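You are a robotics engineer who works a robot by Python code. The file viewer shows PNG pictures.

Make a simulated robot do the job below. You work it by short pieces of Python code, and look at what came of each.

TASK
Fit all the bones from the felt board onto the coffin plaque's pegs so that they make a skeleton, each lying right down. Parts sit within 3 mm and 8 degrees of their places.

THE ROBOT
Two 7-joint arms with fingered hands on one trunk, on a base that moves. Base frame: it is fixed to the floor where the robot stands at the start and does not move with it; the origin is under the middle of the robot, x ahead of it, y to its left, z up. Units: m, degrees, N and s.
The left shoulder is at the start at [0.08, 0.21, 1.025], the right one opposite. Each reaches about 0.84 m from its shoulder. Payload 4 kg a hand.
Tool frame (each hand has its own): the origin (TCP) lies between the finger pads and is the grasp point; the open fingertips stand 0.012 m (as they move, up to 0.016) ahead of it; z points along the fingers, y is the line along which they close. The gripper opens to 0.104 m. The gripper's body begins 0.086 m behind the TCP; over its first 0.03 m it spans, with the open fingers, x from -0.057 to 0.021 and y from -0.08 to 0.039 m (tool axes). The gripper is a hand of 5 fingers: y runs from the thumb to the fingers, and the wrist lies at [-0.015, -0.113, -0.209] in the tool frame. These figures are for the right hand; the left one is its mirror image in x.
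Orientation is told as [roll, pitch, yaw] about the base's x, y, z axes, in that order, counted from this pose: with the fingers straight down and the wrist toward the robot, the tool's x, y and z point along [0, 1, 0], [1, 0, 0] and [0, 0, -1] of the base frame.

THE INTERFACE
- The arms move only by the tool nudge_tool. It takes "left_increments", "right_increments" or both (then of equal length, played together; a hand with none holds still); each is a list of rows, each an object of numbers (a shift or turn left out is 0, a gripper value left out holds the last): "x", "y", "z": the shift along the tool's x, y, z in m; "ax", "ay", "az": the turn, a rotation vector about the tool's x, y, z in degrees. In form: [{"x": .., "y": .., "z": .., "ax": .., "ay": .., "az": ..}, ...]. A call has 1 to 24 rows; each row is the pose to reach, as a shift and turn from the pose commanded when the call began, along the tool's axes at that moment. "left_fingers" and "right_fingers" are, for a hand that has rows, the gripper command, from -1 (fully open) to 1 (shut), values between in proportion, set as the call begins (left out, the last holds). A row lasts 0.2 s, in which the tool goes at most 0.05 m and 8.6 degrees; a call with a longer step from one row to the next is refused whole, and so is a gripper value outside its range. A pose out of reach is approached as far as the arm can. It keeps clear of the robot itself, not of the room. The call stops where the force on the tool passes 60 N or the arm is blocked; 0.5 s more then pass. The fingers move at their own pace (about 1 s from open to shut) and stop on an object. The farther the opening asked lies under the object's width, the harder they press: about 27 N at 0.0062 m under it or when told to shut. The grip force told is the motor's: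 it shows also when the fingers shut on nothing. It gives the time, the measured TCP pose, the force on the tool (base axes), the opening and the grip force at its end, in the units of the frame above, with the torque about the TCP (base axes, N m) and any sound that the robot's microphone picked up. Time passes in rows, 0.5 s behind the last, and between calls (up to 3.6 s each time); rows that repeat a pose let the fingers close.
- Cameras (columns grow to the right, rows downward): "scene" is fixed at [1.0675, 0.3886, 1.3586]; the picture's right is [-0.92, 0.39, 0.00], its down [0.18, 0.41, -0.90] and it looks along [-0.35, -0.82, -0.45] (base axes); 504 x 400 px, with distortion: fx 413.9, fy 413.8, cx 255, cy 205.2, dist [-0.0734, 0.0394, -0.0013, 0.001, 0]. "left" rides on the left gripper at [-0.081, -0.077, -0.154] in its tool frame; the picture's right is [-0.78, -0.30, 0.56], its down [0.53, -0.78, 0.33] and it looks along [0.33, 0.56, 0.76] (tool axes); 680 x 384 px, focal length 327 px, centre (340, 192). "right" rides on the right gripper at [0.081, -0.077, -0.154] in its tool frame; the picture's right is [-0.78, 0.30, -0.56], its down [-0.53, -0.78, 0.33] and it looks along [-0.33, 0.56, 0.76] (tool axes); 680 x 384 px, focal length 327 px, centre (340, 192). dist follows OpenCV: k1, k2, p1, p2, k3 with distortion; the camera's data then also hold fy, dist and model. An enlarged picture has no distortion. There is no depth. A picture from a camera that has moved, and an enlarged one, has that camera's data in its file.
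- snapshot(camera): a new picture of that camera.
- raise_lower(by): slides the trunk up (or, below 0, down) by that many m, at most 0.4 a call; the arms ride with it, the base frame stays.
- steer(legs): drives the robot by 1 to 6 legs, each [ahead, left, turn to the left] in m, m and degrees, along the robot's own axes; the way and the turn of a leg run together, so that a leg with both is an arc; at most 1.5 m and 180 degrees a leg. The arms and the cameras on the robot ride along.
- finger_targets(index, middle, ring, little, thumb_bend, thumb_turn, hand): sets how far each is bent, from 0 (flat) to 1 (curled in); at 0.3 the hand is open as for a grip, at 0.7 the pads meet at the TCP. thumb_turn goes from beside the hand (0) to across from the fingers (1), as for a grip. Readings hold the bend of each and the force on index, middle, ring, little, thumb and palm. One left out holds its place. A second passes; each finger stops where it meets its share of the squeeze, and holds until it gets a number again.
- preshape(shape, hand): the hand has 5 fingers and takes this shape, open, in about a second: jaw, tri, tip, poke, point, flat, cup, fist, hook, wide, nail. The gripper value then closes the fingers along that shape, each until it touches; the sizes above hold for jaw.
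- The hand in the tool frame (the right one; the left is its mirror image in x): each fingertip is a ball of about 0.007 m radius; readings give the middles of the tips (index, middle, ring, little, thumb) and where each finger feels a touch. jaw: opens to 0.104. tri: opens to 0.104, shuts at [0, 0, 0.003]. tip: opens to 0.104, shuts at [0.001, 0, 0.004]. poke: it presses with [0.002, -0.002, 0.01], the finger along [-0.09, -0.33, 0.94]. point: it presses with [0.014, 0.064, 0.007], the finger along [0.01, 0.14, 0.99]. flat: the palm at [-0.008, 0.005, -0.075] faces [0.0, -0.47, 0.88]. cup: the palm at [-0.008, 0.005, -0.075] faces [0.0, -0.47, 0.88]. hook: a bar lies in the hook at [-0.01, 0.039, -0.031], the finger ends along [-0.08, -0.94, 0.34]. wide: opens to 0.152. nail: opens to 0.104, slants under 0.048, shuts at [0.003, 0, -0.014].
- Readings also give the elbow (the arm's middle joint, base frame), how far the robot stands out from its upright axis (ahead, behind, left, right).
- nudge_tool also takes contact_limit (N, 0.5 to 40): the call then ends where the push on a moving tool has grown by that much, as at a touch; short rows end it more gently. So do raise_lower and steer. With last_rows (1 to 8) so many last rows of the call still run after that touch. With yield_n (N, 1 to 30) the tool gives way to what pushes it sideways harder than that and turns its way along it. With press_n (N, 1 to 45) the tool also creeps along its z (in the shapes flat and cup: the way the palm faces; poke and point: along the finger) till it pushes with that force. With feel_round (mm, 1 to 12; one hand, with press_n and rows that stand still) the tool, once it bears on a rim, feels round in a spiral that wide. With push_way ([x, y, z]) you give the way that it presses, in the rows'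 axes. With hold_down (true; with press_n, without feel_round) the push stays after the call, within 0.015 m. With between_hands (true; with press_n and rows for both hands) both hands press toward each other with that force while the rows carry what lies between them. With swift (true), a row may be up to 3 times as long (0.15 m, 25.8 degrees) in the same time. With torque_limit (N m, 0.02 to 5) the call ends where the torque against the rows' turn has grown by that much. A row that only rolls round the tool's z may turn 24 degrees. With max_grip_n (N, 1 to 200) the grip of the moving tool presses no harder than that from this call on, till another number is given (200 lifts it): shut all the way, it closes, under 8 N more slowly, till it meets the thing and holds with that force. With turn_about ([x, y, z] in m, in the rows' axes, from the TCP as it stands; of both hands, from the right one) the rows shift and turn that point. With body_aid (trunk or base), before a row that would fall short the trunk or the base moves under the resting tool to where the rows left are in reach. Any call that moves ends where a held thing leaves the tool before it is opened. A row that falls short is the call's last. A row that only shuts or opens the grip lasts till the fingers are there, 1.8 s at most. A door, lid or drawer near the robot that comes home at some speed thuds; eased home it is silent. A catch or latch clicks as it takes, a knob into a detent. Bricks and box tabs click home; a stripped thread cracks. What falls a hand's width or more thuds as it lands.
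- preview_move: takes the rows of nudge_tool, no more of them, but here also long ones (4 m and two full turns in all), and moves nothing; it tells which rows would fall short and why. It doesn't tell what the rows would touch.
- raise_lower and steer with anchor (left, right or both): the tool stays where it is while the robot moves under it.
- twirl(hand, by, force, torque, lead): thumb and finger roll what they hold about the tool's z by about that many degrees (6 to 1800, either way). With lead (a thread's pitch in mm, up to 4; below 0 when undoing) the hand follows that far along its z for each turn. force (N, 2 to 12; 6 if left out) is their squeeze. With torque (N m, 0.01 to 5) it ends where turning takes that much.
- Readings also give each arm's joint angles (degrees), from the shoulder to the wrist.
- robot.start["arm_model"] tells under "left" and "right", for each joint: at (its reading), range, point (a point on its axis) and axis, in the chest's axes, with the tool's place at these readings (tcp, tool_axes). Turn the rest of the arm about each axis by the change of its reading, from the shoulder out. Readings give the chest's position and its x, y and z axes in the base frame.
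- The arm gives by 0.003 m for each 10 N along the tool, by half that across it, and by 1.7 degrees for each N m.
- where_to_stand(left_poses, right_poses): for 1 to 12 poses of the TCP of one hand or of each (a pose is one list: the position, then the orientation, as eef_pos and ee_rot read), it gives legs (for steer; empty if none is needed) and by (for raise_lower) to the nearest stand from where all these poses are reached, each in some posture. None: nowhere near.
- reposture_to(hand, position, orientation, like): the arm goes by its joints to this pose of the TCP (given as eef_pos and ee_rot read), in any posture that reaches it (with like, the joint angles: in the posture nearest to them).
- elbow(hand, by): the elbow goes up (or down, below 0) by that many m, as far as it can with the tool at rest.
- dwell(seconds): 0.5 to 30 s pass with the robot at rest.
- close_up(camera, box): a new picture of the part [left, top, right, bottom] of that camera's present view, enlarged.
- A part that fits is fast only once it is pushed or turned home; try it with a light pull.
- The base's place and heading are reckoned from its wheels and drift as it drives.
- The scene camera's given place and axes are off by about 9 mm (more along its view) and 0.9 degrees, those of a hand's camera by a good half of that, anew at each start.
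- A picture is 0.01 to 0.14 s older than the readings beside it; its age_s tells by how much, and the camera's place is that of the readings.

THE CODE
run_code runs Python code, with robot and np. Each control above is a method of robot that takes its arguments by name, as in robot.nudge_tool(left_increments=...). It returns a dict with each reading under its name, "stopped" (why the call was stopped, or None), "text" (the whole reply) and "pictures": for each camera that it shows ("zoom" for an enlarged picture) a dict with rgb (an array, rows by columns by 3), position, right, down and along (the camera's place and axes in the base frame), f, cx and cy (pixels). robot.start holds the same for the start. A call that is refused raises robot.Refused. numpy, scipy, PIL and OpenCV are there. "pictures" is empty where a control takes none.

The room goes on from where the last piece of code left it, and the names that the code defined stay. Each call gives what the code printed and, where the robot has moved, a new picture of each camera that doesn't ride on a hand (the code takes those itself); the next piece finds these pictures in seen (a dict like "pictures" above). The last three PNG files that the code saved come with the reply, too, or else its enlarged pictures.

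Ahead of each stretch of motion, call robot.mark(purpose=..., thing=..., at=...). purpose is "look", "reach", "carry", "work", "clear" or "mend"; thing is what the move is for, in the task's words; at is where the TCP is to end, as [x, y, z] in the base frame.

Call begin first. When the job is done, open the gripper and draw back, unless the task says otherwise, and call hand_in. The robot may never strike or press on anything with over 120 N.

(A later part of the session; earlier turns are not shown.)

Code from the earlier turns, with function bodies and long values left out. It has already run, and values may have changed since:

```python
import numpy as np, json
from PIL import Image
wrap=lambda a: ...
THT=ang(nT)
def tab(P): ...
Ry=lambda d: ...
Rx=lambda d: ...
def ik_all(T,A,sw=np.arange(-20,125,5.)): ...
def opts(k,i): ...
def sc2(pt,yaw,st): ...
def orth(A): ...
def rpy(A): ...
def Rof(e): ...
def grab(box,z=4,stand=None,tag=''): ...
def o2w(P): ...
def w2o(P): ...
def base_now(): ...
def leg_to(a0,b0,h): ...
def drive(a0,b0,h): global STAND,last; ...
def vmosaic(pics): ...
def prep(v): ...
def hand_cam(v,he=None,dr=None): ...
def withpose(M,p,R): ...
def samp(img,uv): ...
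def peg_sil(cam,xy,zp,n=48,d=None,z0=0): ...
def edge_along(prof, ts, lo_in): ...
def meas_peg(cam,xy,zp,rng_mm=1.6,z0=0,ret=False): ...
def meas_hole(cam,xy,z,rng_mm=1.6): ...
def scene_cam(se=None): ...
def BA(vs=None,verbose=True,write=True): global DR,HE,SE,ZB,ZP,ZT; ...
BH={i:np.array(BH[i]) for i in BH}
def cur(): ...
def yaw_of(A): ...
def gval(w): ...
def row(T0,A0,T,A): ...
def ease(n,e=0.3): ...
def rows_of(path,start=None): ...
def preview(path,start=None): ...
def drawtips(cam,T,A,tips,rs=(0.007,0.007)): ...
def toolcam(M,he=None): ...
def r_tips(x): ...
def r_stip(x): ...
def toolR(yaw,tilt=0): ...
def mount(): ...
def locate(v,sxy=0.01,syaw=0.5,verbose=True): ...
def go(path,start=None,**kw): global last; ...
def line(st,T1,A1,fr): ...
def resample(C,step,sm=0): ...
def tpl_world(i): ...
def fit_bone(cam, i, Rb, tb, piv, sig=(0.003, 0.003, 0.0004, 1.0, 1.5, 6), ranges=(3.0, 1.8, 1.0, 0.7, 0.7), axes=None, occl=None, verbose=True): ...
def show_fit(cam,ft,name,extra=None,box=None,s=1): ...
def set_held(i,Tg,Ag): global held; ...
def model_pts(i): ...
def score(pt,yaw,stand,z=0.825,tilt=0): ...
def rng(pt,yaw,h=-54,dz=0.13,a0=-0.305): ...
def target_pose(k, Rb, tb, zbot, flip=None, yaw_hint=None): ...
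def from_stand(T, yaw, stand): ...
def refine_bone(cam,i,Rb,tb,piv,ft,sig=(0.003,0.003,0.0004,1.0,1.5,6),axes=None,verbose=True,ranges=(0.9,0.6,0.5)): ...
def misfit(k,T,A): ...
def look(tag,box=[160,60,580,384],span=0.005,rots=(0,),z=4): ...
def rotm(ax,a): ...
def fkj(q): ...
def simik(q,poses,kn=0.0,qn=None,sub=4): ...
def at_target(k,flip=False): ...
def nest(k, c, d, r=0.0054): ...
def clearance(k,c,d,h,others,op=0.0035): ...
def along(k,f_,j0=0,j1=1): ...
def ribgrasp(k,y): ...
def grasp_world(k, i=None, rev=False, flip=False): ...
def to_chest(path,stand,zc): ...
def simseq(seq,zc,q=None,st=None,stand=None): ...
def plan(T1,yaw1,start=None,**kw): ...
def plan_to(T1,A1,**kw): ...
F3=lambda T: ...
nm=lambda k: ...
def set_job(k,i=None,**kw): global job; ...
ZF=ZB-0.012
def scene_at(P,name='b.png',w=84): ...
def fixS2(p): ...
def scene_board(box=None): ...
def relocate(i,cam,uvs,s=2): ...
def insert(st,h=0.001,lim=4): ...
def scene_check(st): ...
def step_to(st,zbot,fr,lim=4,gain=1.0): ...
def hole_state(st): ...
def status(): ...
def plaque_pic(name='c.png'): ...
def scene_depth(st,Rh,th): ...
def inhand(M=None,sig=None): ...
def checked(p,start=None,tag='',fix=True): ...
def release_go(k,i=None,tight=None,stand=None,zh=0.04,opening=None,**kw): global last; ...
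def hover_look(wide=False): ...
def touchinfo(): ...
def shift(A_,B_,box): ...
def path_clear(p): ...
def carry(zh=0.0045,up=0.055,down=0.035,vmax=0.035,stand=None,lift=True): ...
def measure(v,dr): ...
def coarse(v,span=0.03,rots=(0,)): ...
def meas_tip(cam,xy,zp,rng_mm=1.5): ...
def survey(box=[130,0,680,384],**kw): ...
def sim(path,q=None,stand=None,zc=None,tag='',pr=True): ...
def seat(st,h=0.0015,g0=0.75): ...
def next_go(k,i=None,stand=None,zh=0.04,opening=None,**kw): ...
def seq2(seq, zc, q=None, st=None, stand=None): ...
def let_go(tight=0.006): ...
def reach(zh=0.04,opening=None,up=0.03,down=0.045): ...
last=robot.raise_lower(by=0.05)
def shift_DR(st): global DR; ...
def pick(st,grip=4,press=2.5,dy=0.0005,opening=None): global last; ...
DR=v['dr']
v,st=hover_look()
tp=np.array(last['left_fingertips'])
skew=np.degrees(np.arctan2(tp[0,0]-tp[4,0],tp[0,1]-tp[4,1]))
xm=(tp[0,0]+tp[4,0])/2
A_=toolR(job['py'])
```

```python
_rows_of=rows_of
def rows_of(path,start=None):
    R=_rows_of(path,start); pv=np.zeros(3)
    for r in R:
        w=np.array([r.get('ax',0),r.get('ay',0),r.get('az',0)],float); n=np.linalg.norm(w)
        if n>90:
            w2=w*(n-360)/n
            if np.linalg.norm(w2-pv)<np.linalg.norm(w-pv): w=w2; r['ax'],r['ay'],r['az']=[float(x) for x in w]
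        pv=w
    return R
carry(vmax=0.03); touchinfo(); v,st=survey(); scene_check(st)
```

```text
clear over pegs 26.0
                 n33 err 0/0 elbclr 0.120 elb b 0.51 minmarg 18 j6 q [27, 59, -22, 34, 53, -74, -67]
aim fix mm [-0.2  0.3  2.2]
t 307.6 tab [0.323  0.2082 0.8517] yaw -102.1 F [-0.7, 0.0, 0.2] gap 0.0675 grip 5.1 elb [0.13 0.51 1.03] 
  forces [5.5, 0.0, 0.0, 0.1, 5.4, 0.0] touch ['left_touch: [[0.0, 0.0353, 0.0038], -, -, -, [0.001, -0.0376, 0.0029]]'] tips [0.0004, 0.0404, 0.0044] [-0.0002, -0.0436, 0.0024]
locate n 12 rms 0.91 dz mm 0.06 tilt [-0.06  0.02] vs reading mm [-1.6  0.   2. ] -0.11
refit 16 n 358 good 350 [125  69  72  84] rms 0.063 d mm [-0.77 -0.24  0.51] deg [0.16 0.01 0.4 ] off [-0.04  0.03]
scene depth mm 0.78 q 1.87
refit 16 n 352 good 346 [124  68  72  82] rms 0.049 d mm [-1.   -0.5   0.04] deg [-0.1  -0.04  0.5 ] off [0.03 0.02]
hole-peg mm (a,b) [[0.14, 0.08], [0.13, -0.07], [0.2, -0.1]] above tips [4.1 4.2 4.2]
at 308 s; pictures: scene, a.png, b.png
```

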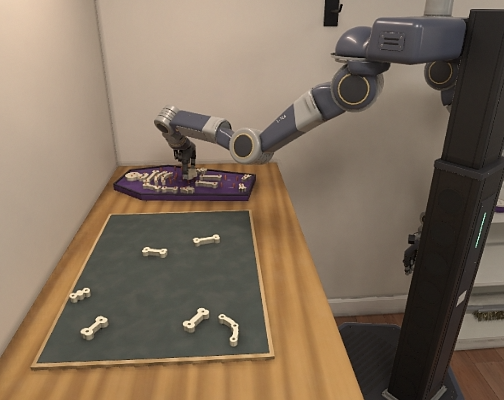

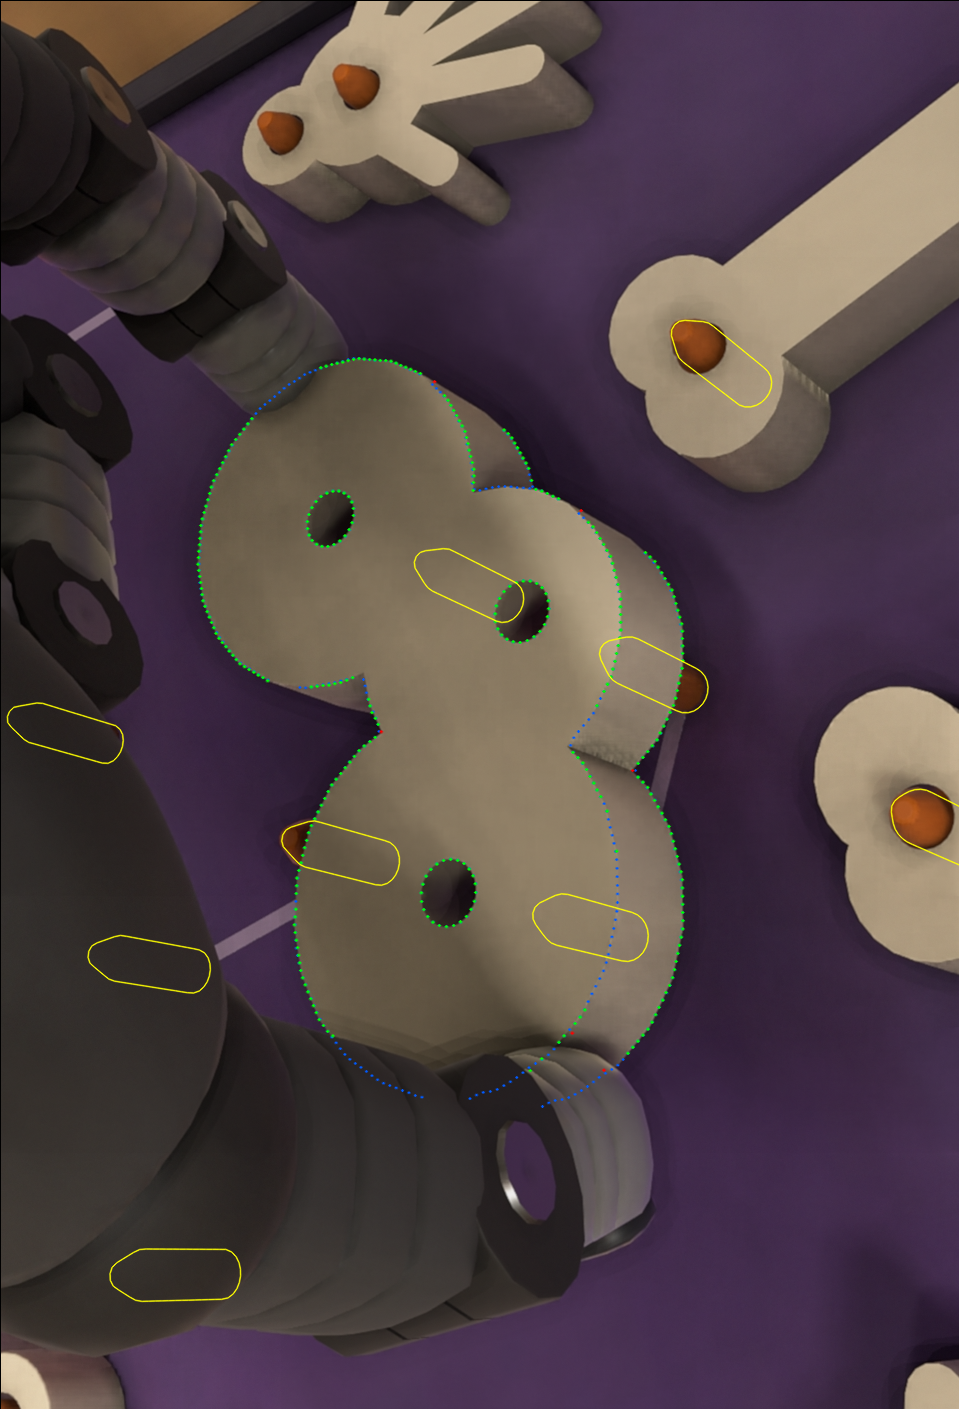

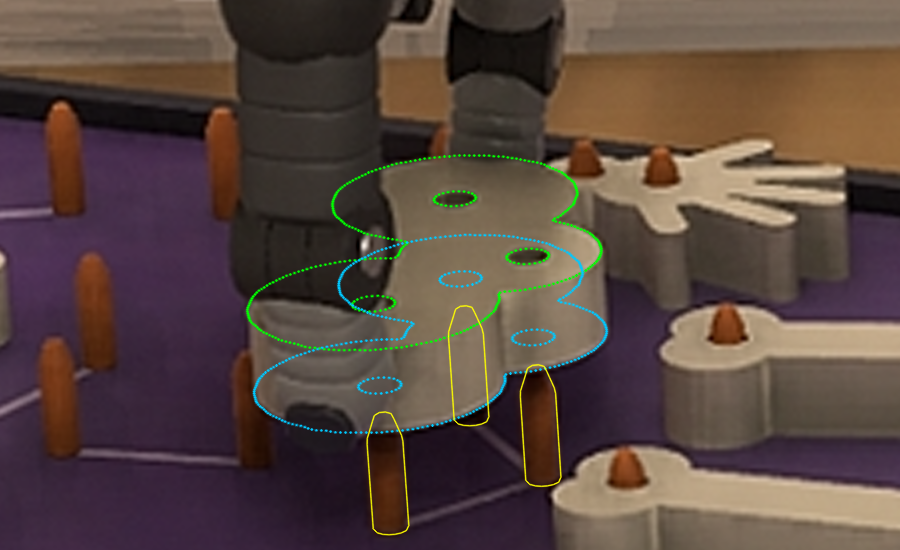

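```python
v,st=seat(st,h=0.0015); scene_check(st)
```

```text
t 309.0 tab [0.3211 0.2063 0.8328] yaw -102.0 F [1.5, 0.6, -0.2] gap 0.0674 grip 4.8 elb [0.13 0.51 1.03] 
locate n 7 rms 1.24 dz mm 0.66 tilt [0. 0.] vs reading mm [-0.8  0.6  1.1] -0.19
refit 16 n 335 good 330 [133  93  71  33] rms 0.05 d mm [-0.18 -0.91 -0.06] deg [-0.1  -0.05  0.68] off [0.02 0.01]
scene depth mm -0.78 q 1.9
refit 16 n 334 good 328 [133  91  71  33] rms 0.051 d mm [-0.04 -0.75  0.23] deg [ 0.04 -0.01  0.63] off [-0.02  0.02]
hole-peg mm (a,b) [[-0.27, -0.46], [-0.31, -0.58], [-0.28, -0.63]] above tips [-15.1 -15.2 -15.2]
err mm [-1.07 -1.04 -0.17] deg [ 0.04  0.17 -0.18]
at 309 s; pictures: scene, a.png, b.png
```

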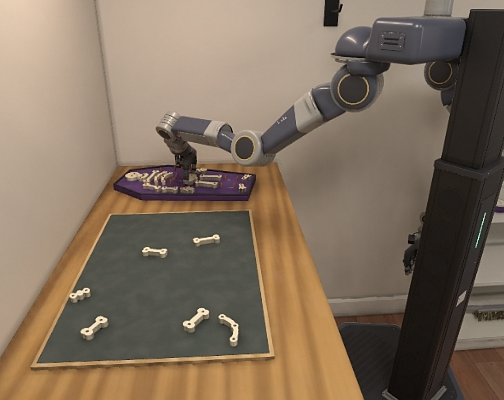

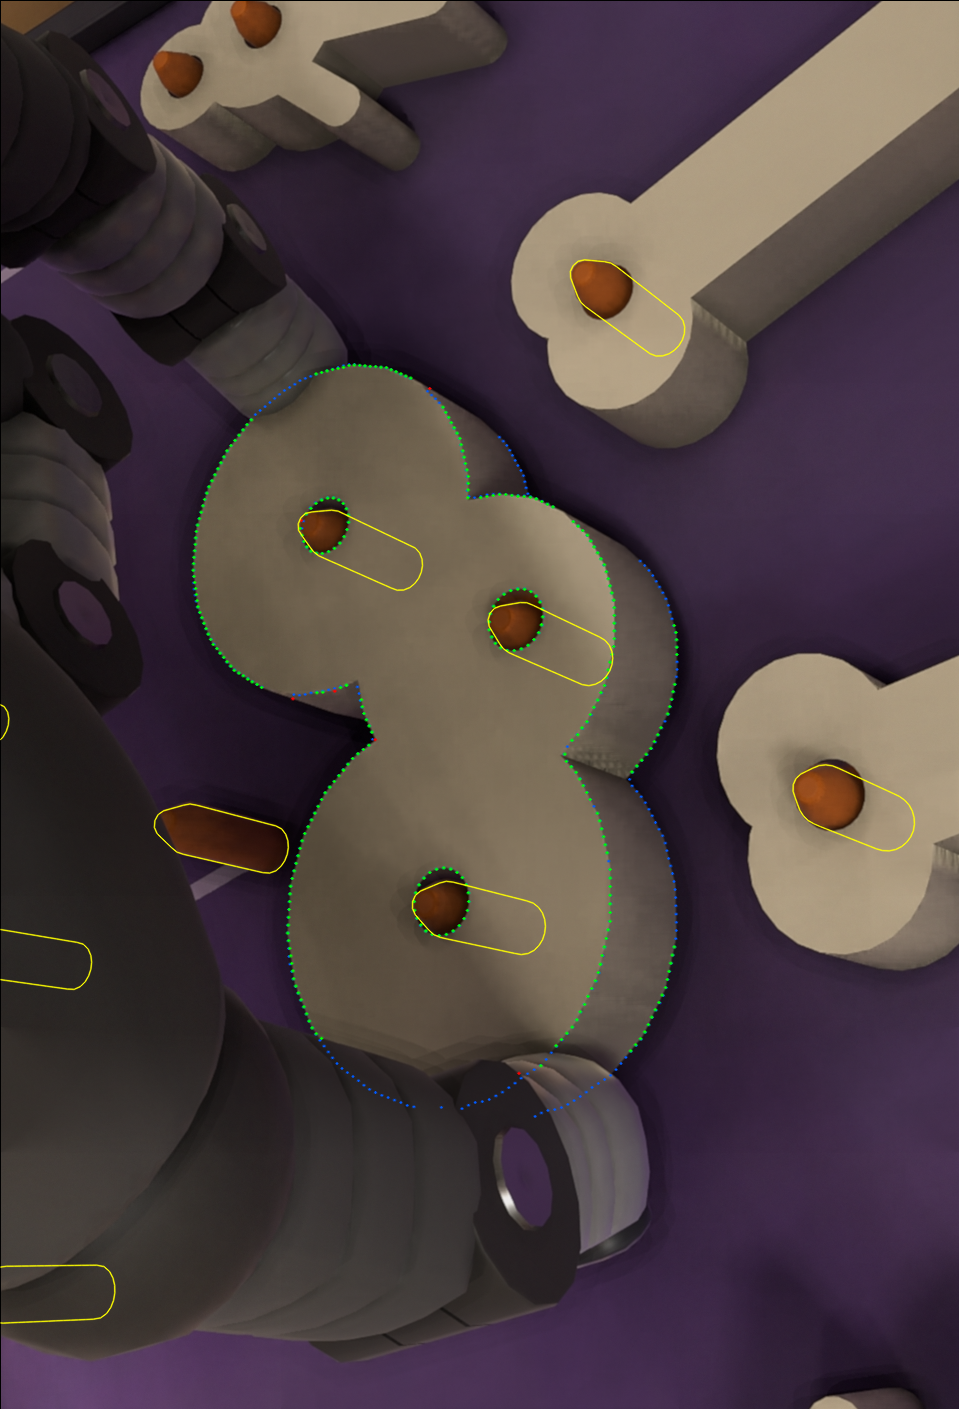

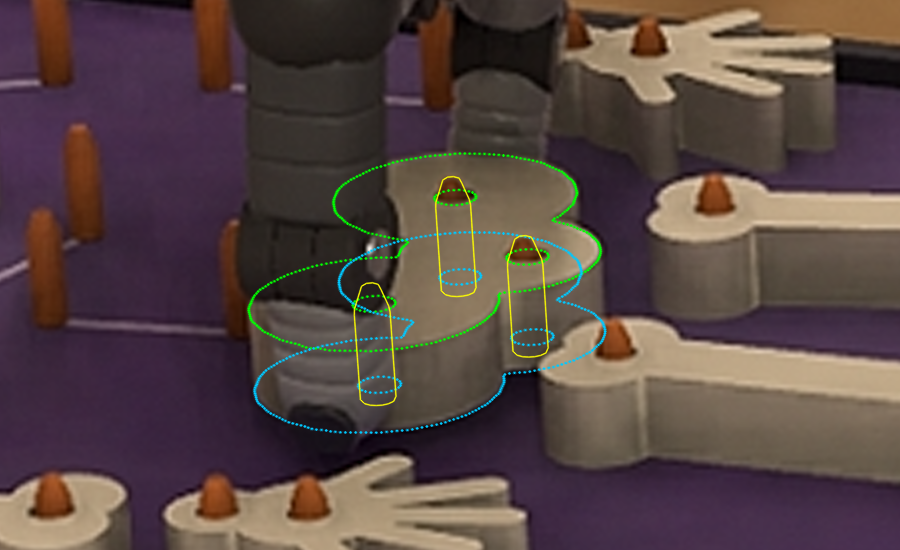

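```python
release_go('shinR',tight=0.008)
v,st=hover_look(); plaque_pic()
```

```text
job shinR 11 pick [0.383 0.65 ] -103 place [0.181 0.208] -106 w 10.9
                 n20 err 0/0 elbclr 0.184 elb b 0.51 minmarg 6 j6 q [76, 56, -19, 38, 52, -106, -107]
aim fix mm [-1.8 -0.4 -0.4]
t 311.1 tab [0.3199 0.2068 0.8509] yaw -101.9 F [-0.2, 0.6, -0.7] gap 0.079 grip 0.0 elb [0.13 0.51 1.03] 
                 n16 err 0/0 elbclr 0.183 elb b 0.51 minmarg 6 j6 q [76, 56, -19, 38, 52, -106, -107]
aim fix mm [-4.1 -0.1 -0.4]
t 315.3 tab [0.3826 0.6507 0.8488] yaw -103.3 F [0.0, 0.4, 0.2] gap 0.0271 grip 0.1 elb [0.13 0.72 1.02] 
refit 11 n 270 good 237 [84 62 26 65] rms 0.118 d mm [ 0.76  1.2  -0.06] deg [-0.    0.06  0.06] off [-0.05 -0.01]
to go (tool mm) [ 0.3 -1.9 27. ]
at 315 s; pictures: scene, d.png, c.png
```

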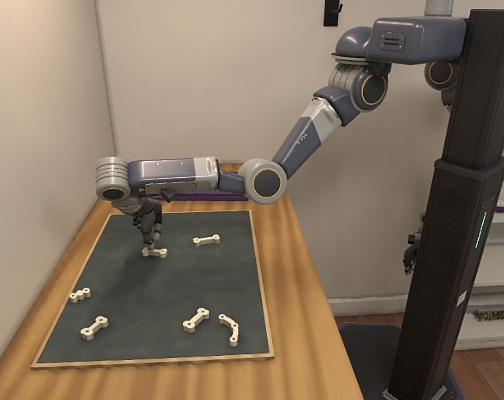

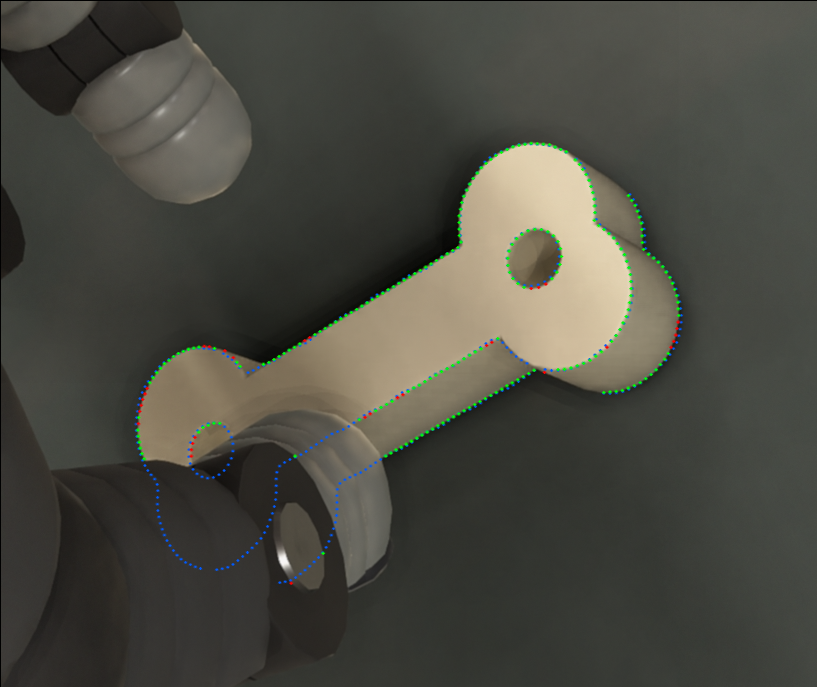

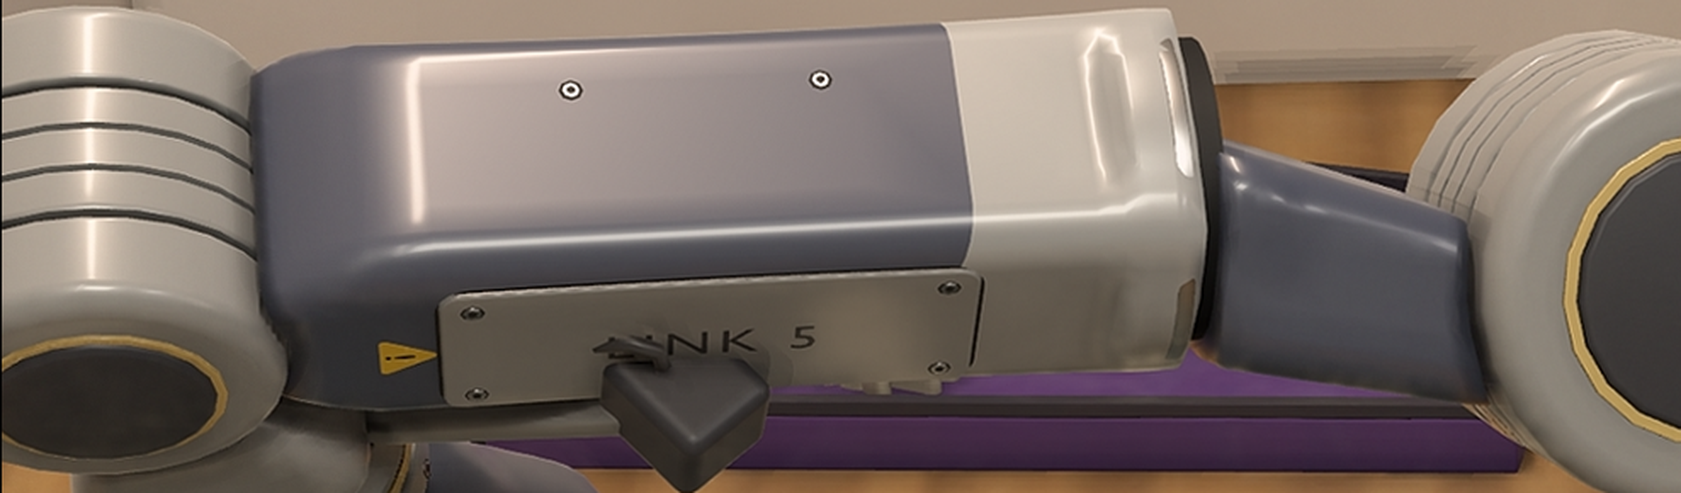

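```python
job['box']=[275,180,425,305]
tc,f=pick(st); carry(); touchinfo(); v,st=survey(); scene_check(st)
```

```text
t 316.4 tab [0.3833 0.6504 0.8234] yaw -103.4 F [-0.6, -0.5, 0.7] gap 0.0271 grip 0.1 elb [0.13 0.71 1.02] 
t 317.3 tab [0.384  0.6514 0.8218] yaw -103.4 F [-0.2, -0.5, 1.1] gap 0.0271 grip 0.0 elb [0.13 0.71 1.02] 
  forces [0.1, 0.1, 0.0, 0.0, 1.1, 0.0] touch ['left_touch: [-, -, -, -, [-0.0043, -0.0242, 0.0118]]'] tips [0.0001, 0.0187, 0.0032] [0.0002, -0.02, 0.0036]
t 319.0 tab [0.3825 0.651  0.8224] yaw -103.3 F [0.0, 0.6, 3.5] gap 0.0003 grip 4.3 elb [0.13 0.71 1.02] 
  forces [5.4, 0.1, 0.0, 0.1, 8.2, 0.0] touch ['left_touch: [[-0.0004, 0.0047, 0.0049], -, -, -, [-0.0014, -0.0089, 0.0072]]'] tips [-0.0008, 0.0102, 0.0046] [-0.0005, -0.012, 0.0041]
refit 11 n 193 good 180 [58 51 24 47] rms 0.109 d mm [ 1.13 -0.23  0.15] deg [-0.81  0.49  2.15] off [-0.05 -0.07]
clear over pegs 26.1
                 n22 err 0/0 elbclr 0.141 elb b 0.55 minmarg 5 j6 q [27, 39, -28, 72, 46, -81, -48]
aim fix mm [-2.2  0.7  1.7]
t 324.4 tab [0.1803 0.206  0.8547] yaw -104.9 F [-0.1, 0.2, -0.1] gap 0.0009 grip 4.1 elb [0.06 0.55 0.96] 
  forces [5.7, 0.1, 0.0, 0.0, 5.7, 0.1] touch ['left_touch: [[-0.0008, 0.0068, 0.0046], -, -, -, [-0.0013, -0.0055, 0.0039]]'] tips [-0.0008, 0.0102, 0.0046] [-0.0008, -0.0106, 0.0043]
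locate n 7 rms 0.69 dz mm -0.5 tilt [0.01 0.06] vs reading mm [-1.8  0.1  1.2] -0.2
refit 11 n 170 good 150 [62 20 24 44] rms 0.115 d mm [ 0.96 -0.03  0.14] deg [-0.5   0.29 -0.25] off [-0.08 -0.06]
scene depth mm 0.75 q 2.63
refit 11 n 170 good 154 [62 22 24 46] rms 0.114 d mm [ 0.83 -0.11  0.04] deg [-0.36  0.66 -0.5 ] off [-0.03 -0.06]
hole-peg mm (a,b) [[-1.39, -1.8], [-1.7, -2.7]] above tips [7.1 6.5]
at 324 s; pictures: scene, d.png, a.png, b.png
```

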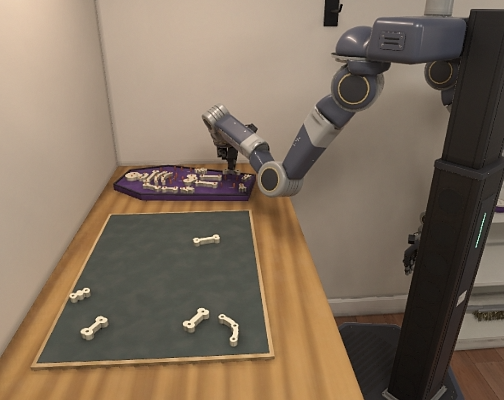

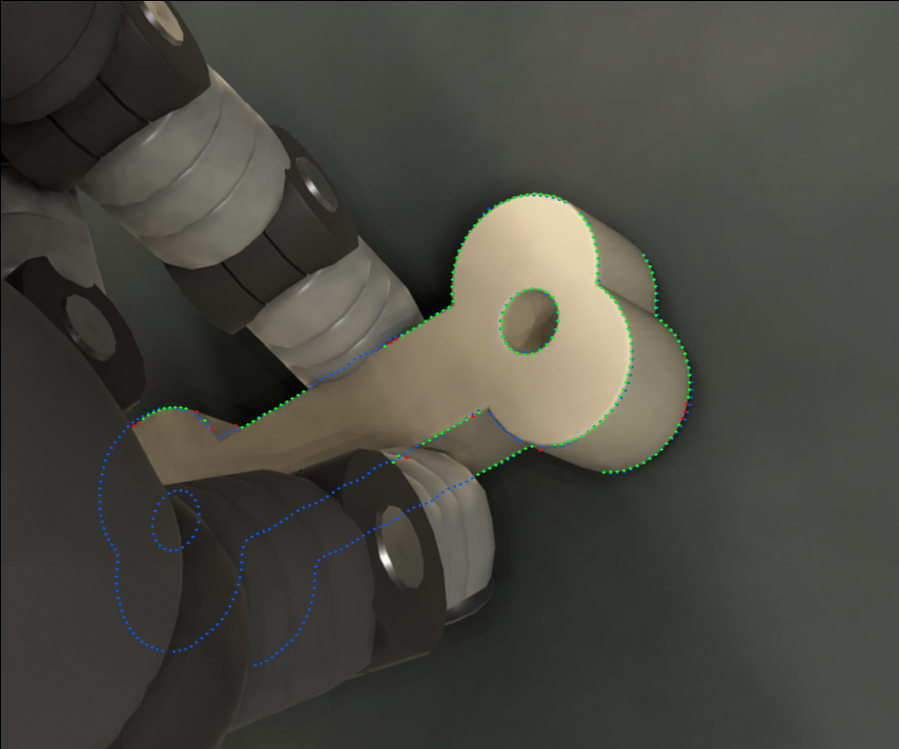

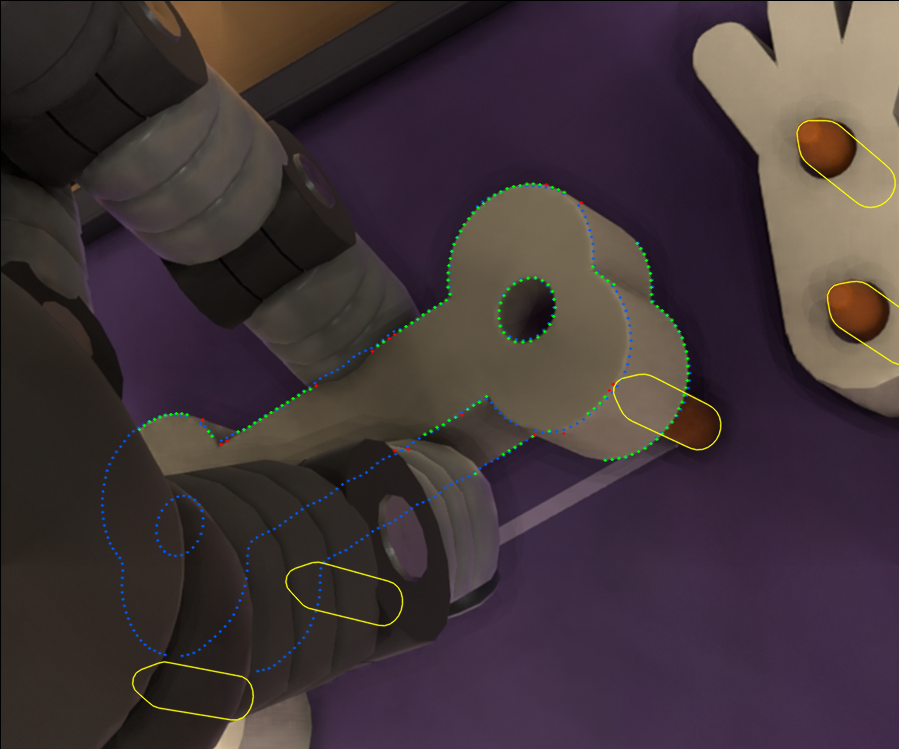

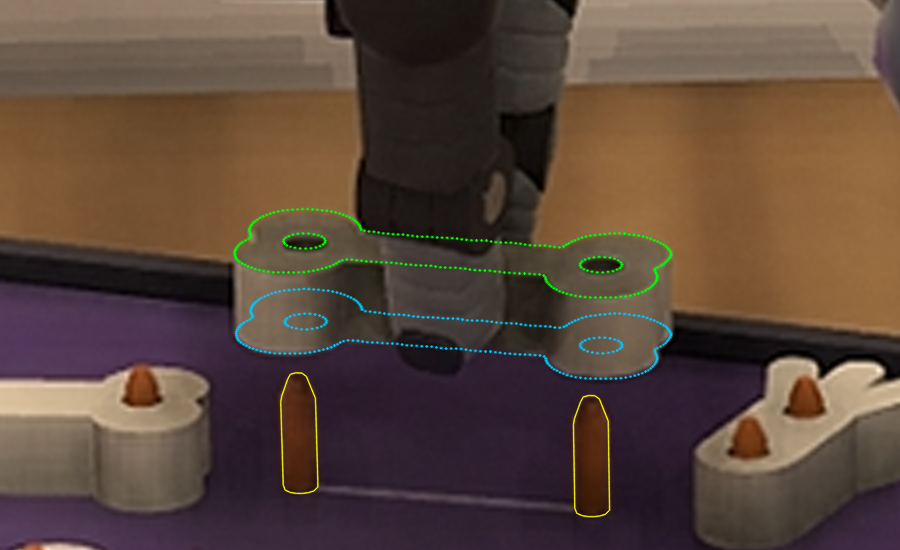

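```python
v,st=seat(st,h=0.0015); scene_check(st)
```

```text
t 325.4 tab [0.1818 0.2099 0.8472] yaw -106.0 F [-0.2, 0.1, -0.3] gap 0.0009 grip 4.4 elb [0.06 0.55 0.96] 
locate n 7 rms 0.69 dz mm 0.62 tilt [-0.03  0.02] vs reading mm [-1.1 -0.9  1.4] -0.12
refit 11 n 180 good 167 [67 36 23 41] rms 0.111 d mm [ 0.82 -0.05  0.04] deg [-0.27  0.89 -0.28] off [-0.03 -0.07]
scene depth mm 0.26 q 2.31
hole-peg mm (a,b) [[0.86, 1.04], [0.78, 1.03]] above tips [-0.4 -0.7]
err mm [ 0.78  1.09 -2.34] deg [-0.    0.14 -0.26]
t 326.2 tab [0.1813 0.2081 0.8477] yaw -105.9 F [0.0, -0.1, -0.5] gap 0.0009 grip 4.0 elb [0.07 0.55 0.96] 
locate n 7 rms 0.72 dz mm 0.52 tilt [-0.03  0.03] vs reading mm [-1.4 -0.1  1.2] -0.18
refit 11 n 179 good 163 [67 33 23 40] rms 0.111 d mm [ 0.83 -0.08  0.06] deg [-0.04  0.6  -0.53] off [-0.02 -0.07]
scene depth mm 0.31 q 2.47
refit 11 n 180 good 166 [66 35 23 42] rms 0.114 d mm [ 0.78 -0.09  0.05] deg [ 0.06  0.57 -0.55] off [ 0.   -0.07]
hole-peg mm (a,b) [[-0.18, -0.11], [-0.31, -0.33]] above tips [-0.8 -0.5]
err mm [-0.26 -0.17  0.52] deg [ 0.1  -0.18 -0.09]
t 327.6 tab [0.1814 0.2083 0.8336] yaw -106.5 F [0.3, 0.7, 0.0] gap 0.0009 grip 4.1 elb [0.06 0.55 0.95] 
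locate n 7 rms 0.63 dz mm -0.29 tilt [0.01 0.06] vs reading mm [-1.9 -0.5  1. ] -0.11
refit 11 n 173 good 161 [67 47 24 23] rms 0.114 d mm [ 0.85 -0.17  0.02] deg [-0.5   0.81 -0.58] off [-0.01 -0.16]
scene depth mm -0.2 q 2.37
hole-peg mm (a,b) [[-0.23, -0.79], [-0.27, -0.67]] above tips [-14.8 -15. ]
err mm [-0.36 -0.67  0.59] deg [-0.03  0.05  0.18]
at 328 s; pictures: scene, a.png, b.png
```

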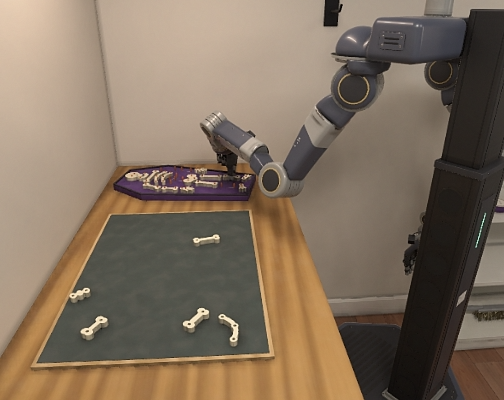

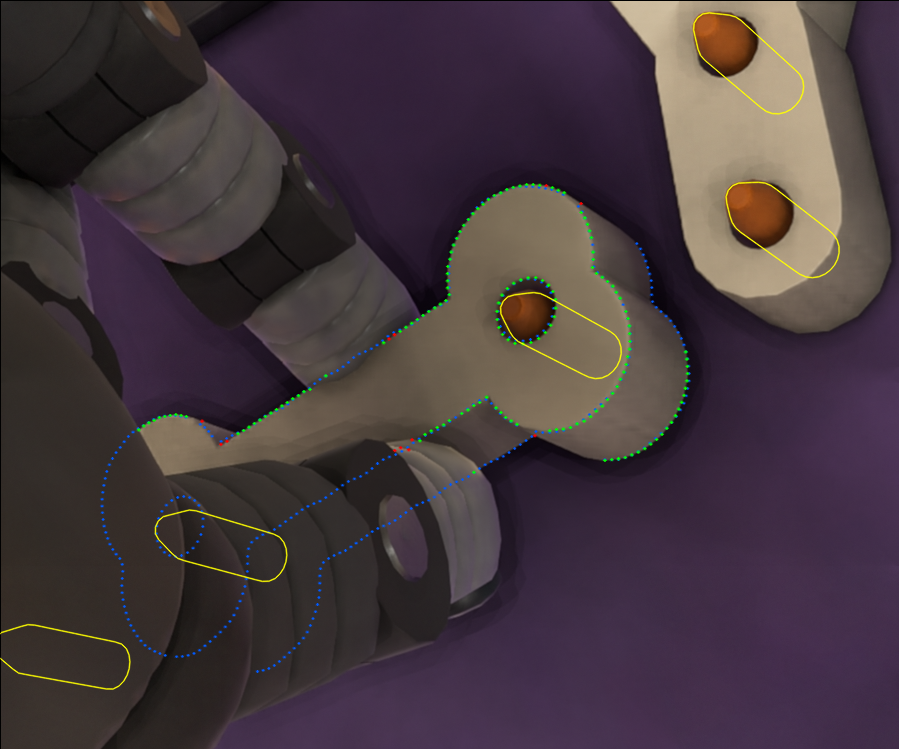

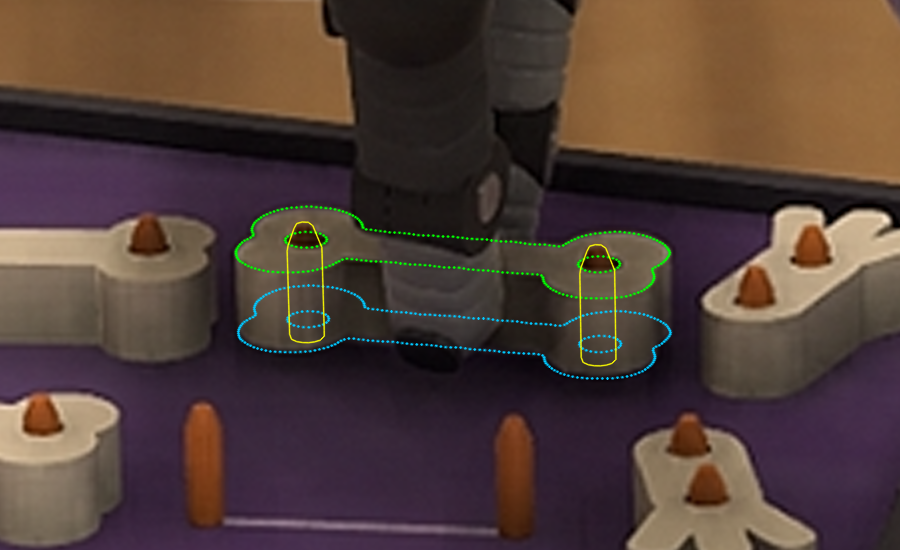

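```python
import io,contextlib
def tryseq(seq,zc=1.205,q=None,st=None,stand=None):
    buf=io.StringIO()
    with contextlib.redirect_stdout(buf): r=seq2(seq,zc,q,st,stand)
    return r,buf.getvalue()
for s in [(-0.305,0.47,-54),(-0.305,0.45,-45),(-0.305,0.5,-60)]:
    r,t_=tryseq([('uarmR',dict(flip=True),s,None)]); print(s); print(t_)
for s in [(-0.305,0.78,-54),(-0.305,0.74,-40),(-0.31,0.70,-30),(-0.305,0.76,-45)]:
    r,t_=tryseq([('shinL',dict(),s,None)]); print(s); print(t_)
```

```text
(-0.305, 0.47, -54)
uarmR pick pre   n17 err 0/0 elbclr 0.107 elb b 0.55 minmarg 0 j6 q [98, 29, -20, 89, 52, -114, -79]
uarmR pick -76 @0.47 n3 err 0/0 elbclr 0.116 elb b 0.61 minmarg 2 j6 q [99, 25, -21, 84, 49, -108, -86]
   place -83 @0.47 n18 err 7/7 elbclr 0.117 elb b 0.39 minmarg 1 j4 q [23, 73, -24, 3, 59, -55, -66]

(-0.305, 0.45, -45)
uarmR pick pre   n15 err 0/0 elbclr 0.114 elb b 0.55 minmarg 0 j6 q [81, 29, -12, 87, 49, -114, -80]
uarmR pick -76 @0.45 n3 err 0/0 elbclr 0.116 elb b 0.61 minmarg 2 j6 q [82, 25, -14, 83, 46, -108, -86]
   place -83 @0.45 n18 err 24/24 elbclr 0.117 elb b 0.40 minmarg 2 j6 q [14, 72, -19, 6, 53, -55, -64]

(-0.305, 0.5, -60)
uarmR pick pre   n17 err 0/0 elbclr 0.105 elb b 0.55 minmarg 0 j6 q [104, 27, -20, 90, 52, -114, -79]
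uarmR pick -76 @0.50 n3 err 0/0 elbclr 0.113 elb b 0.62 minmarg 2 j6 q [105, 23, -22, 86, 49, -108, -86]
   place -83 @0.50 n18 err 7/7 elbclr 0.115 elb b 0.40 minmarg 2 j1 q [28, 72, -25, 5, 59, -54, -64]

(-0.305, 0.78, -54)
shinL pick pre   n16 err 0/0 elbclr 0.105 elb b 0.55 minmarg 14 j6 q [79, 15, 3, 105, 33, -100, -52]
shinL pick -36 @0.78 n3 err 0/0 elbclr 0.107 elb b 0.85 minmarg 17 j6 q [79, 10, 3, 100, 33, -91, -58]
   place -100 @0.78 n20 err 0/0 elbclr 0.104 elb b 0.64 minmarg 15 j6 q [3, 64, -24, 21, 50, -56, -51]

(-0.305, 0.74, -40)
shinL pick pre   n13 err 0/0 elbclr 0.105 elb b 0.55 minmarg 17 j6 q [69, 18, -6, 102, 34, -96, -48]
shinL pick -36 @0.74 n3 err 0/0 elbclr 0.114 elb b 0.88 minmarg 20 j6 q [69, 13, -6, 97, 33, -88, -54]
   place -100 @0.74 n20 err 5/5 elbclr 0.110 elb b 0.63 minmarg 4 j4 q [-13, 71, -25, 6, 57, -52, -59]

(-0.31, 0.7, -30)
shinL pick pre   n12 err 0/0 elbclr 0.111 elb b 0.55 minmarg 20 j6 q [62, 23, -11, 96, 35, -94, -47]
shinL pick -36 @0.70 n3 err 0/0 elbclr 0.125 elb b 0.89 minmarg 23 j6 q [62, 18, -11, 91, 35, -86, -53]
   place -100 @0.70 n20 err 15/15 elbclr 0.119 elb b 0.63 minmarg 4 j4 q [-20, 72, -26, 6, 59, -54, -62]

(-0.305, 0.76, -45)
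shinL pick pre   n14 err 0/0 elbclr 0.105 elb b 0.55 minmarg 16 j6 q [72, 16, -3, 104, 33, -97, -49]
shinL pick -36 @0.76 n3 err 0/0 elbclr 0.111 elb b 0.87 minmarg 20 j6 q [72, 11, -3, 99, 33, -89, -54]
   place -100 @0.76 n20 err 1/1 elbclr 0.107 elb b 0.63 minmarg 0 j4 q [-9, 73, -23, 2, 56, -51, -60]
at 328 s; pictures: none, as the robot has not moved
```

```python
for s in [None,0.62,0.68,0.74]:
    r,t_=tryseq([('shinL',dict(),s,None)]); print(s); print(t_)
for s in [0.74,0.8,0.86]:
    r,t_=tryseq([('shinL',dict(),0.74,None),('rib3',{},None if s==0.74 else s,0.56)]); print(s); print('\n'.join(t_.split('\n')[3:]))
pk,py,pl,ly,w=grasp_world('rib3',rev=True); print(tab(pk),wrap(py-THT),wrap(ly-THT))
```

```text
None
shinL pick -36 @0.56 n21 err 0/0 elbclr 0.105 elb b 0.55 minmarg 0 j6 q [106, 37, 2, 64, 37, -98, -83]
   place -100 @0.56 n20 err 0/0 elbclr 0.106 elb b 0.59 minmarg 0 j6 q [39, 30, -31, 80, 45, -82, -50]

0.62
shinL pick pre   n18 err 0/0 elbclr 0.105 elb b 0.55 minmarg 3 j6 q [96, 32, 9, 82, 35, -107, -73]
shinL pick -36 @0.62 n3 err 0/0 elbclr 0.121 elb b 0.76 minmarg 9 j6 q [96, 28, 9, 77, 34, -100, -78]
   place -100 @0.62 n20 err 0/0 elbclr 0.104 elb b 0.61 minmarg 2 j6 q [27, 36, -26, 70, 43, -77, -47]

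0.68
shinL pick pre   n18 err 0/0 elbclr 0.105 elb b 0.55 minmarg 7 j6 q [90, 25, 8, 93, 35, -105, -66]
shinL pick -36 @0.68 n3 err 0/0 elbclr 0.108 elb b 0.79 minmarg 11 j6 q [90, 21, 8, 88, 35, -98, -71]
   place -100 @0.68 n20 err 0/0 elbclr 0.104 elb b 0.63 minmarg 7 j6 q [19, 45, -27, 57, 45, -70, -45]

0.74
shinL pick pre   n18 err 0/0 elbclr 0.105 elb b 0.55 minmarg 11 j6 q [83, 19, 5, 101, 35, -102, -58]
shinL pick -36 @0.74 n3 err 0/0 elbclr 0.106 elb b 0.83 minmarg 14 j6 q [83, 14, 5, 96, 34, -94, -63]
   place -100 @0.74 n20 err 0/0 elbclr 0.104 elb b 0.65 minmarg 12 j6 q [10, 55, -26, 39, 47, -63, -46]

0.74
rib3 pick -136 @0.74 n20 err 49/41 elbclr 0.130 elb b 0.65 minmarg 0 j6 q [105, 51, -65, 60, 73, -115, -130]
   place pre     n21 err 46/0 elbclr 0.135 elb b 0.64 minmarg 0 j6 q [15, 67, -43, 31, 2, -79, 76]
   place 13 @0.56 n3 err 0/0 elbclr 0.256 elb b 0.46 minmarg 21 j4 q [13, 65, -44, 23, 2, -72, 79]

0.8
rib3 pick pre    n18 err 32/32 elbclr 0.128 elb b 0.65 minmarg 1 j6 q [105, 55, -71, 75, 87, -113, -111]
rib3 pick -136 @0.80 n3 err 30/23 elbclr 0.185 elb b 1.04 minmarg 2 j6 q [105, 47, -68, 71, 76, -113, -118]
   place pre     n21 err 26/0 elbclr 0.148 elb b 0.71 minmarg 0 j1 q [16, 68, -47, 31, 6, -79, 77]
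   place 13 @0.56 n3 err 0/0 elbclr 0.259 elb b 0.46 minmarg 21 j4 q [13, 66, -47, 23, 5, -72, 80]

0.86
rib3 pick pre    n18 err 0/0 elbclr 0.130 elb b 0.65 minmarg 0 j6 q [104, 49, -69, 85, 84, -115, -102]
rib3 pick -136 @0.86 n3 err 0/0 elbclr 0.179 elb b 1.10 minmarg 1 j6 q [105, 45, -73, 80, 79, -110, -109]
   place pre     n21 err 0/0 elbclr 0.158 elb b 0.77 minmarg 2 j1 q [16, 68, -49, 31, 7, -79, 77]
   place 13 @0.56 n3 err 0/0 elbclr 0.260 elb b 0.46 minmarg 21 j4 q [13, 66, -49, 23, 7, -72, 80]

[0.20800378 0.91271254] 43.662432192129074 -166.76216444194858
at 328 s; pictures: none, as the robot has not moved
```

```python
print(tab(np.zeros(2)),-THT)
(q1,st1),t_=tryseq([('shinL',dict(),0.72,None)]); print(t_)
for s in [(-0.305,0.93,-54),(-0.36,0.93,-54),(-0.36,0.90,-45),(-0.40,0.88,-45),(-0.34,0.88,-35),(-0.38,0.84,-35)]:
    (q2,st2),t_=tryseq([('rib3',{},s,0.55)],q=q1,st=st1,stand=(-0.305,0.72,-54)); print(s); print(t_)
```

```text
[-0.67515256  0.82023845] 18.635988599306202
shinL pick pre   n18 err 0/0 elbclr 0.105 elb b 0.55 minmarg 9 j6 q [85, 21, 6, 98, 35, -104, -61]
shinL pick -36 @0.72 n3 err 0/0 elbclr 0.106 elb b 0.81 minmarg 13 j6 q [85, 16, 6, 93, 35, -96, -66]
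   place -100 @0.72 n20 err 0/0 elbclr 0.104 elb b 0.64 minmarg 10 j6 q [13, 51, -26, 46, 46, -65, -45]

(-0.305, 0.93, -54)
rib3 pick pre    n15 err 0/0 elbclr 0.132 elb b 0.64 minmarg 0 j6 q [91, 43, -60, 86, 78, -115, -94]
rib3 pick -136 @0.93 n3 err 0/0 elbclr 0.156 elb b 1.12 minmarg 1 j6 q [92, 39, -64, 81, 72, -110, -101]
   place pre     n21 err 0/0 elbclr 0.147 elb b 0.84 minmarg 4 j6 q [17, 65, -43, 35, 2, -81, 75]
   place 13 @0.55 n3 err 0/0 elbclr 0.246 elb b 0.46 minmarg 25 j4 q [15, 63, -44, 27, 1, -74, 79]

(-0.36, 0.93, -54)
rib3 pick pre    n15 err 0/0 elbclr 0.149 elb b 0.64 minmarg 0 j6 q [81, 48, -51, 71, 75, -115, -101]
rib3 pick -136 @0.93 n3 err 0/0 elbclr 0.174 elb b 1.10 minmarg 1 j6 q [81, 45, -54, 66, 71, -110, -107]
   place pre     n21 err 0/0 elbclr 0.152 elb b 0.84 minmarg 4 j6 q [16, 64, -40, 35, -1, -81, 74]
   place 13 @0.55 n3 err 0/0 elbclr 0.243 elb b 0.46 minmarg 25 j4 q [14, 62, -40, 27, -2, -74, 78]

(-0.36, 0.9, -45)
rib3 pick pre    n13 err 0/0 elbclr 0.163 elb b 0.64 minmarg 0 j6 q [69, 49, -49, 68, 74, -115, -102]
rib3 pick -136 @0.90 n3 err 0/0 elbclr 0.178 elb b 1.09 minmarg 1 j6 q [69, 46, -51, 63, 70, -110, -109]
   place pre     n22 err 0/0 elbclr 0.155 elb b 0.88 minmarg 4 j6 q [16, 64, -37, 35, -4, -81, 74]
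   place 13 @0.55 n3 err 0/0 elbclr 0.240 elb b 0.45 minmarg 25 j4 q [14, 62, -37, 27, -5, -74, 77]

(-0.4, 0.88, -45)
rib3 pick pre    n14 err 0/0 elbclr 0.174 elb b 0.64 minmarg 1 j6 q [66, 56, -47, 55, 73, -114, -110]
rib3 pick -136 @0.88 n3 err 0/0 elbclr 0.204 elb b 1.07 minmarg 2 j6 q [65, 53, -49, 49, 71, -109, -116]
   place pre     n22 err 0/0 elbclr 0.163 elb b 0.86 minmarg 4 j6 q [16, 64, -37, 35, -4, -81, 74]
   place 13 @0.55 n3 err 0/0 elbclr 0.240 elb b 0.45 minmarg 25 j4 q [14, 62, -37, 27, -5, -74, 77]

(-0.34, 0.88, -35)
rib3 pick pre    n11 err 0/0 elbclr 0.171 elb b 0.64 minmarg 0 j6 q [57, 49, -47, 68, 73, -115, -101]
rib3 pick -136 @0.88 n3 err 0/0 elbclr 0.176 elb b 1.10 minmarg 1 j6 q [57, 46, -50, 62, 69, -109, -107]
   place pre     n24 err 0/0 elbclr 0.155 elb b 0.93 minmarg 4 j6 q [15, 63, -33, 35, -7, -81, 73]
   place 13 @0.55 n3 err 0/0 elbclr 0.238 elb b 0.45 minmarg 25 j4 q [13, 62, -34, 27, -8, -73, 76]

(-0.38, 0.84, -35)
rib3 pick pre    n12 err 0/0 elbclr 0.185 elb b 0.64 minmarg 0 j6 q [57, 56, -47, 55, 73, -115, -111]
rib3 pick -136 @0.84 n3 err 0/0 elbclr 0.204 elb b 1.07 minmarg 1 j6 q [56, 53, -49, 49, 71, -109, -117]
   place pre     n24 err 0/0 elbclr 0.164 elb b 0.89 minmarg 4 j6 q [15, 64, -35, 35, -5, -81, 73]
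   place 13 @0.55 n3 err 0/0 elbclr 0.239 elb b 0.45 minmarg 25 j4 q [13, 62, -35, 27, -6, -74, 77]
at 328 s; pictures: none, as the robot has not moved
```

```python
S_=(-0.308,0.72,-54)
release_go('shinL',tight=0.008,stand=S_)
drive(*S_); status()
v,st=look('over shin',box=[130,0,680,384],span=0.02,rots=(-0.5,0,0.5)); print(v['dr'],DR)
z=robot.snapshot(camera='left')['pictures']['left']; Image.fromarray(z['rgb']).resize((1360,768),Image.LANCZOS).save('a.png'); plaque_pic()
```

```text
job shinL 9 pick [0.271 0.901] -36 place [0.196 0.27 ] -100 w 10.7
                 n22 err 0/0 elbclr 0.105 elb b 0.55 minmarg 9 j6 q [85, 21, 6, 98, 35, -104, -60]
aim fix mm [0.9 0.1 1.4]
t 329.7 tab [0.1807 0.2079 0.853 ] yaw -106.4 F [-0.9, 0.3, -0.3] gap 0.0184 grip 0.0 elb [0.07 0.55 0.96] 
                 n18 err 0/0 elbclr 0.103 elb b 0.55 minmarg 9 j6 q [87, 21, 4, 98, 36, -104, -59]
aim fix mm [-0.8 -0.   2.1]
t 334.4 tab [0.2705 0.74   0.8734] yaw -36.6 F [0.4, 0.5, 1.3] gap 0.023 grip 0.0 elb [-0.01  0.66  0.92] 
leg [-0.129  0.093  0.181] stopped None base [ -0.312   0.717 -53.781]
t 336.3 tab [0.2705 0.8967 0.8736] yaw -36.2 F [-0.3, 0.4, -0.3] gap 0.023 grip 0.1 elb [-0.02  0.82  0.91] 
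locate n 5 rms 0.26 dz mm 0.28 tilt [-0.04 -0.07] vs reading mm [-2.2  2.5  0.8] -0.1
[-0.00400901 -0.00232922  0.02351444] [-0.00151535 -0.00308739 -0.11743465]
at 336 s; pictures: scene, a.png, c.png
```

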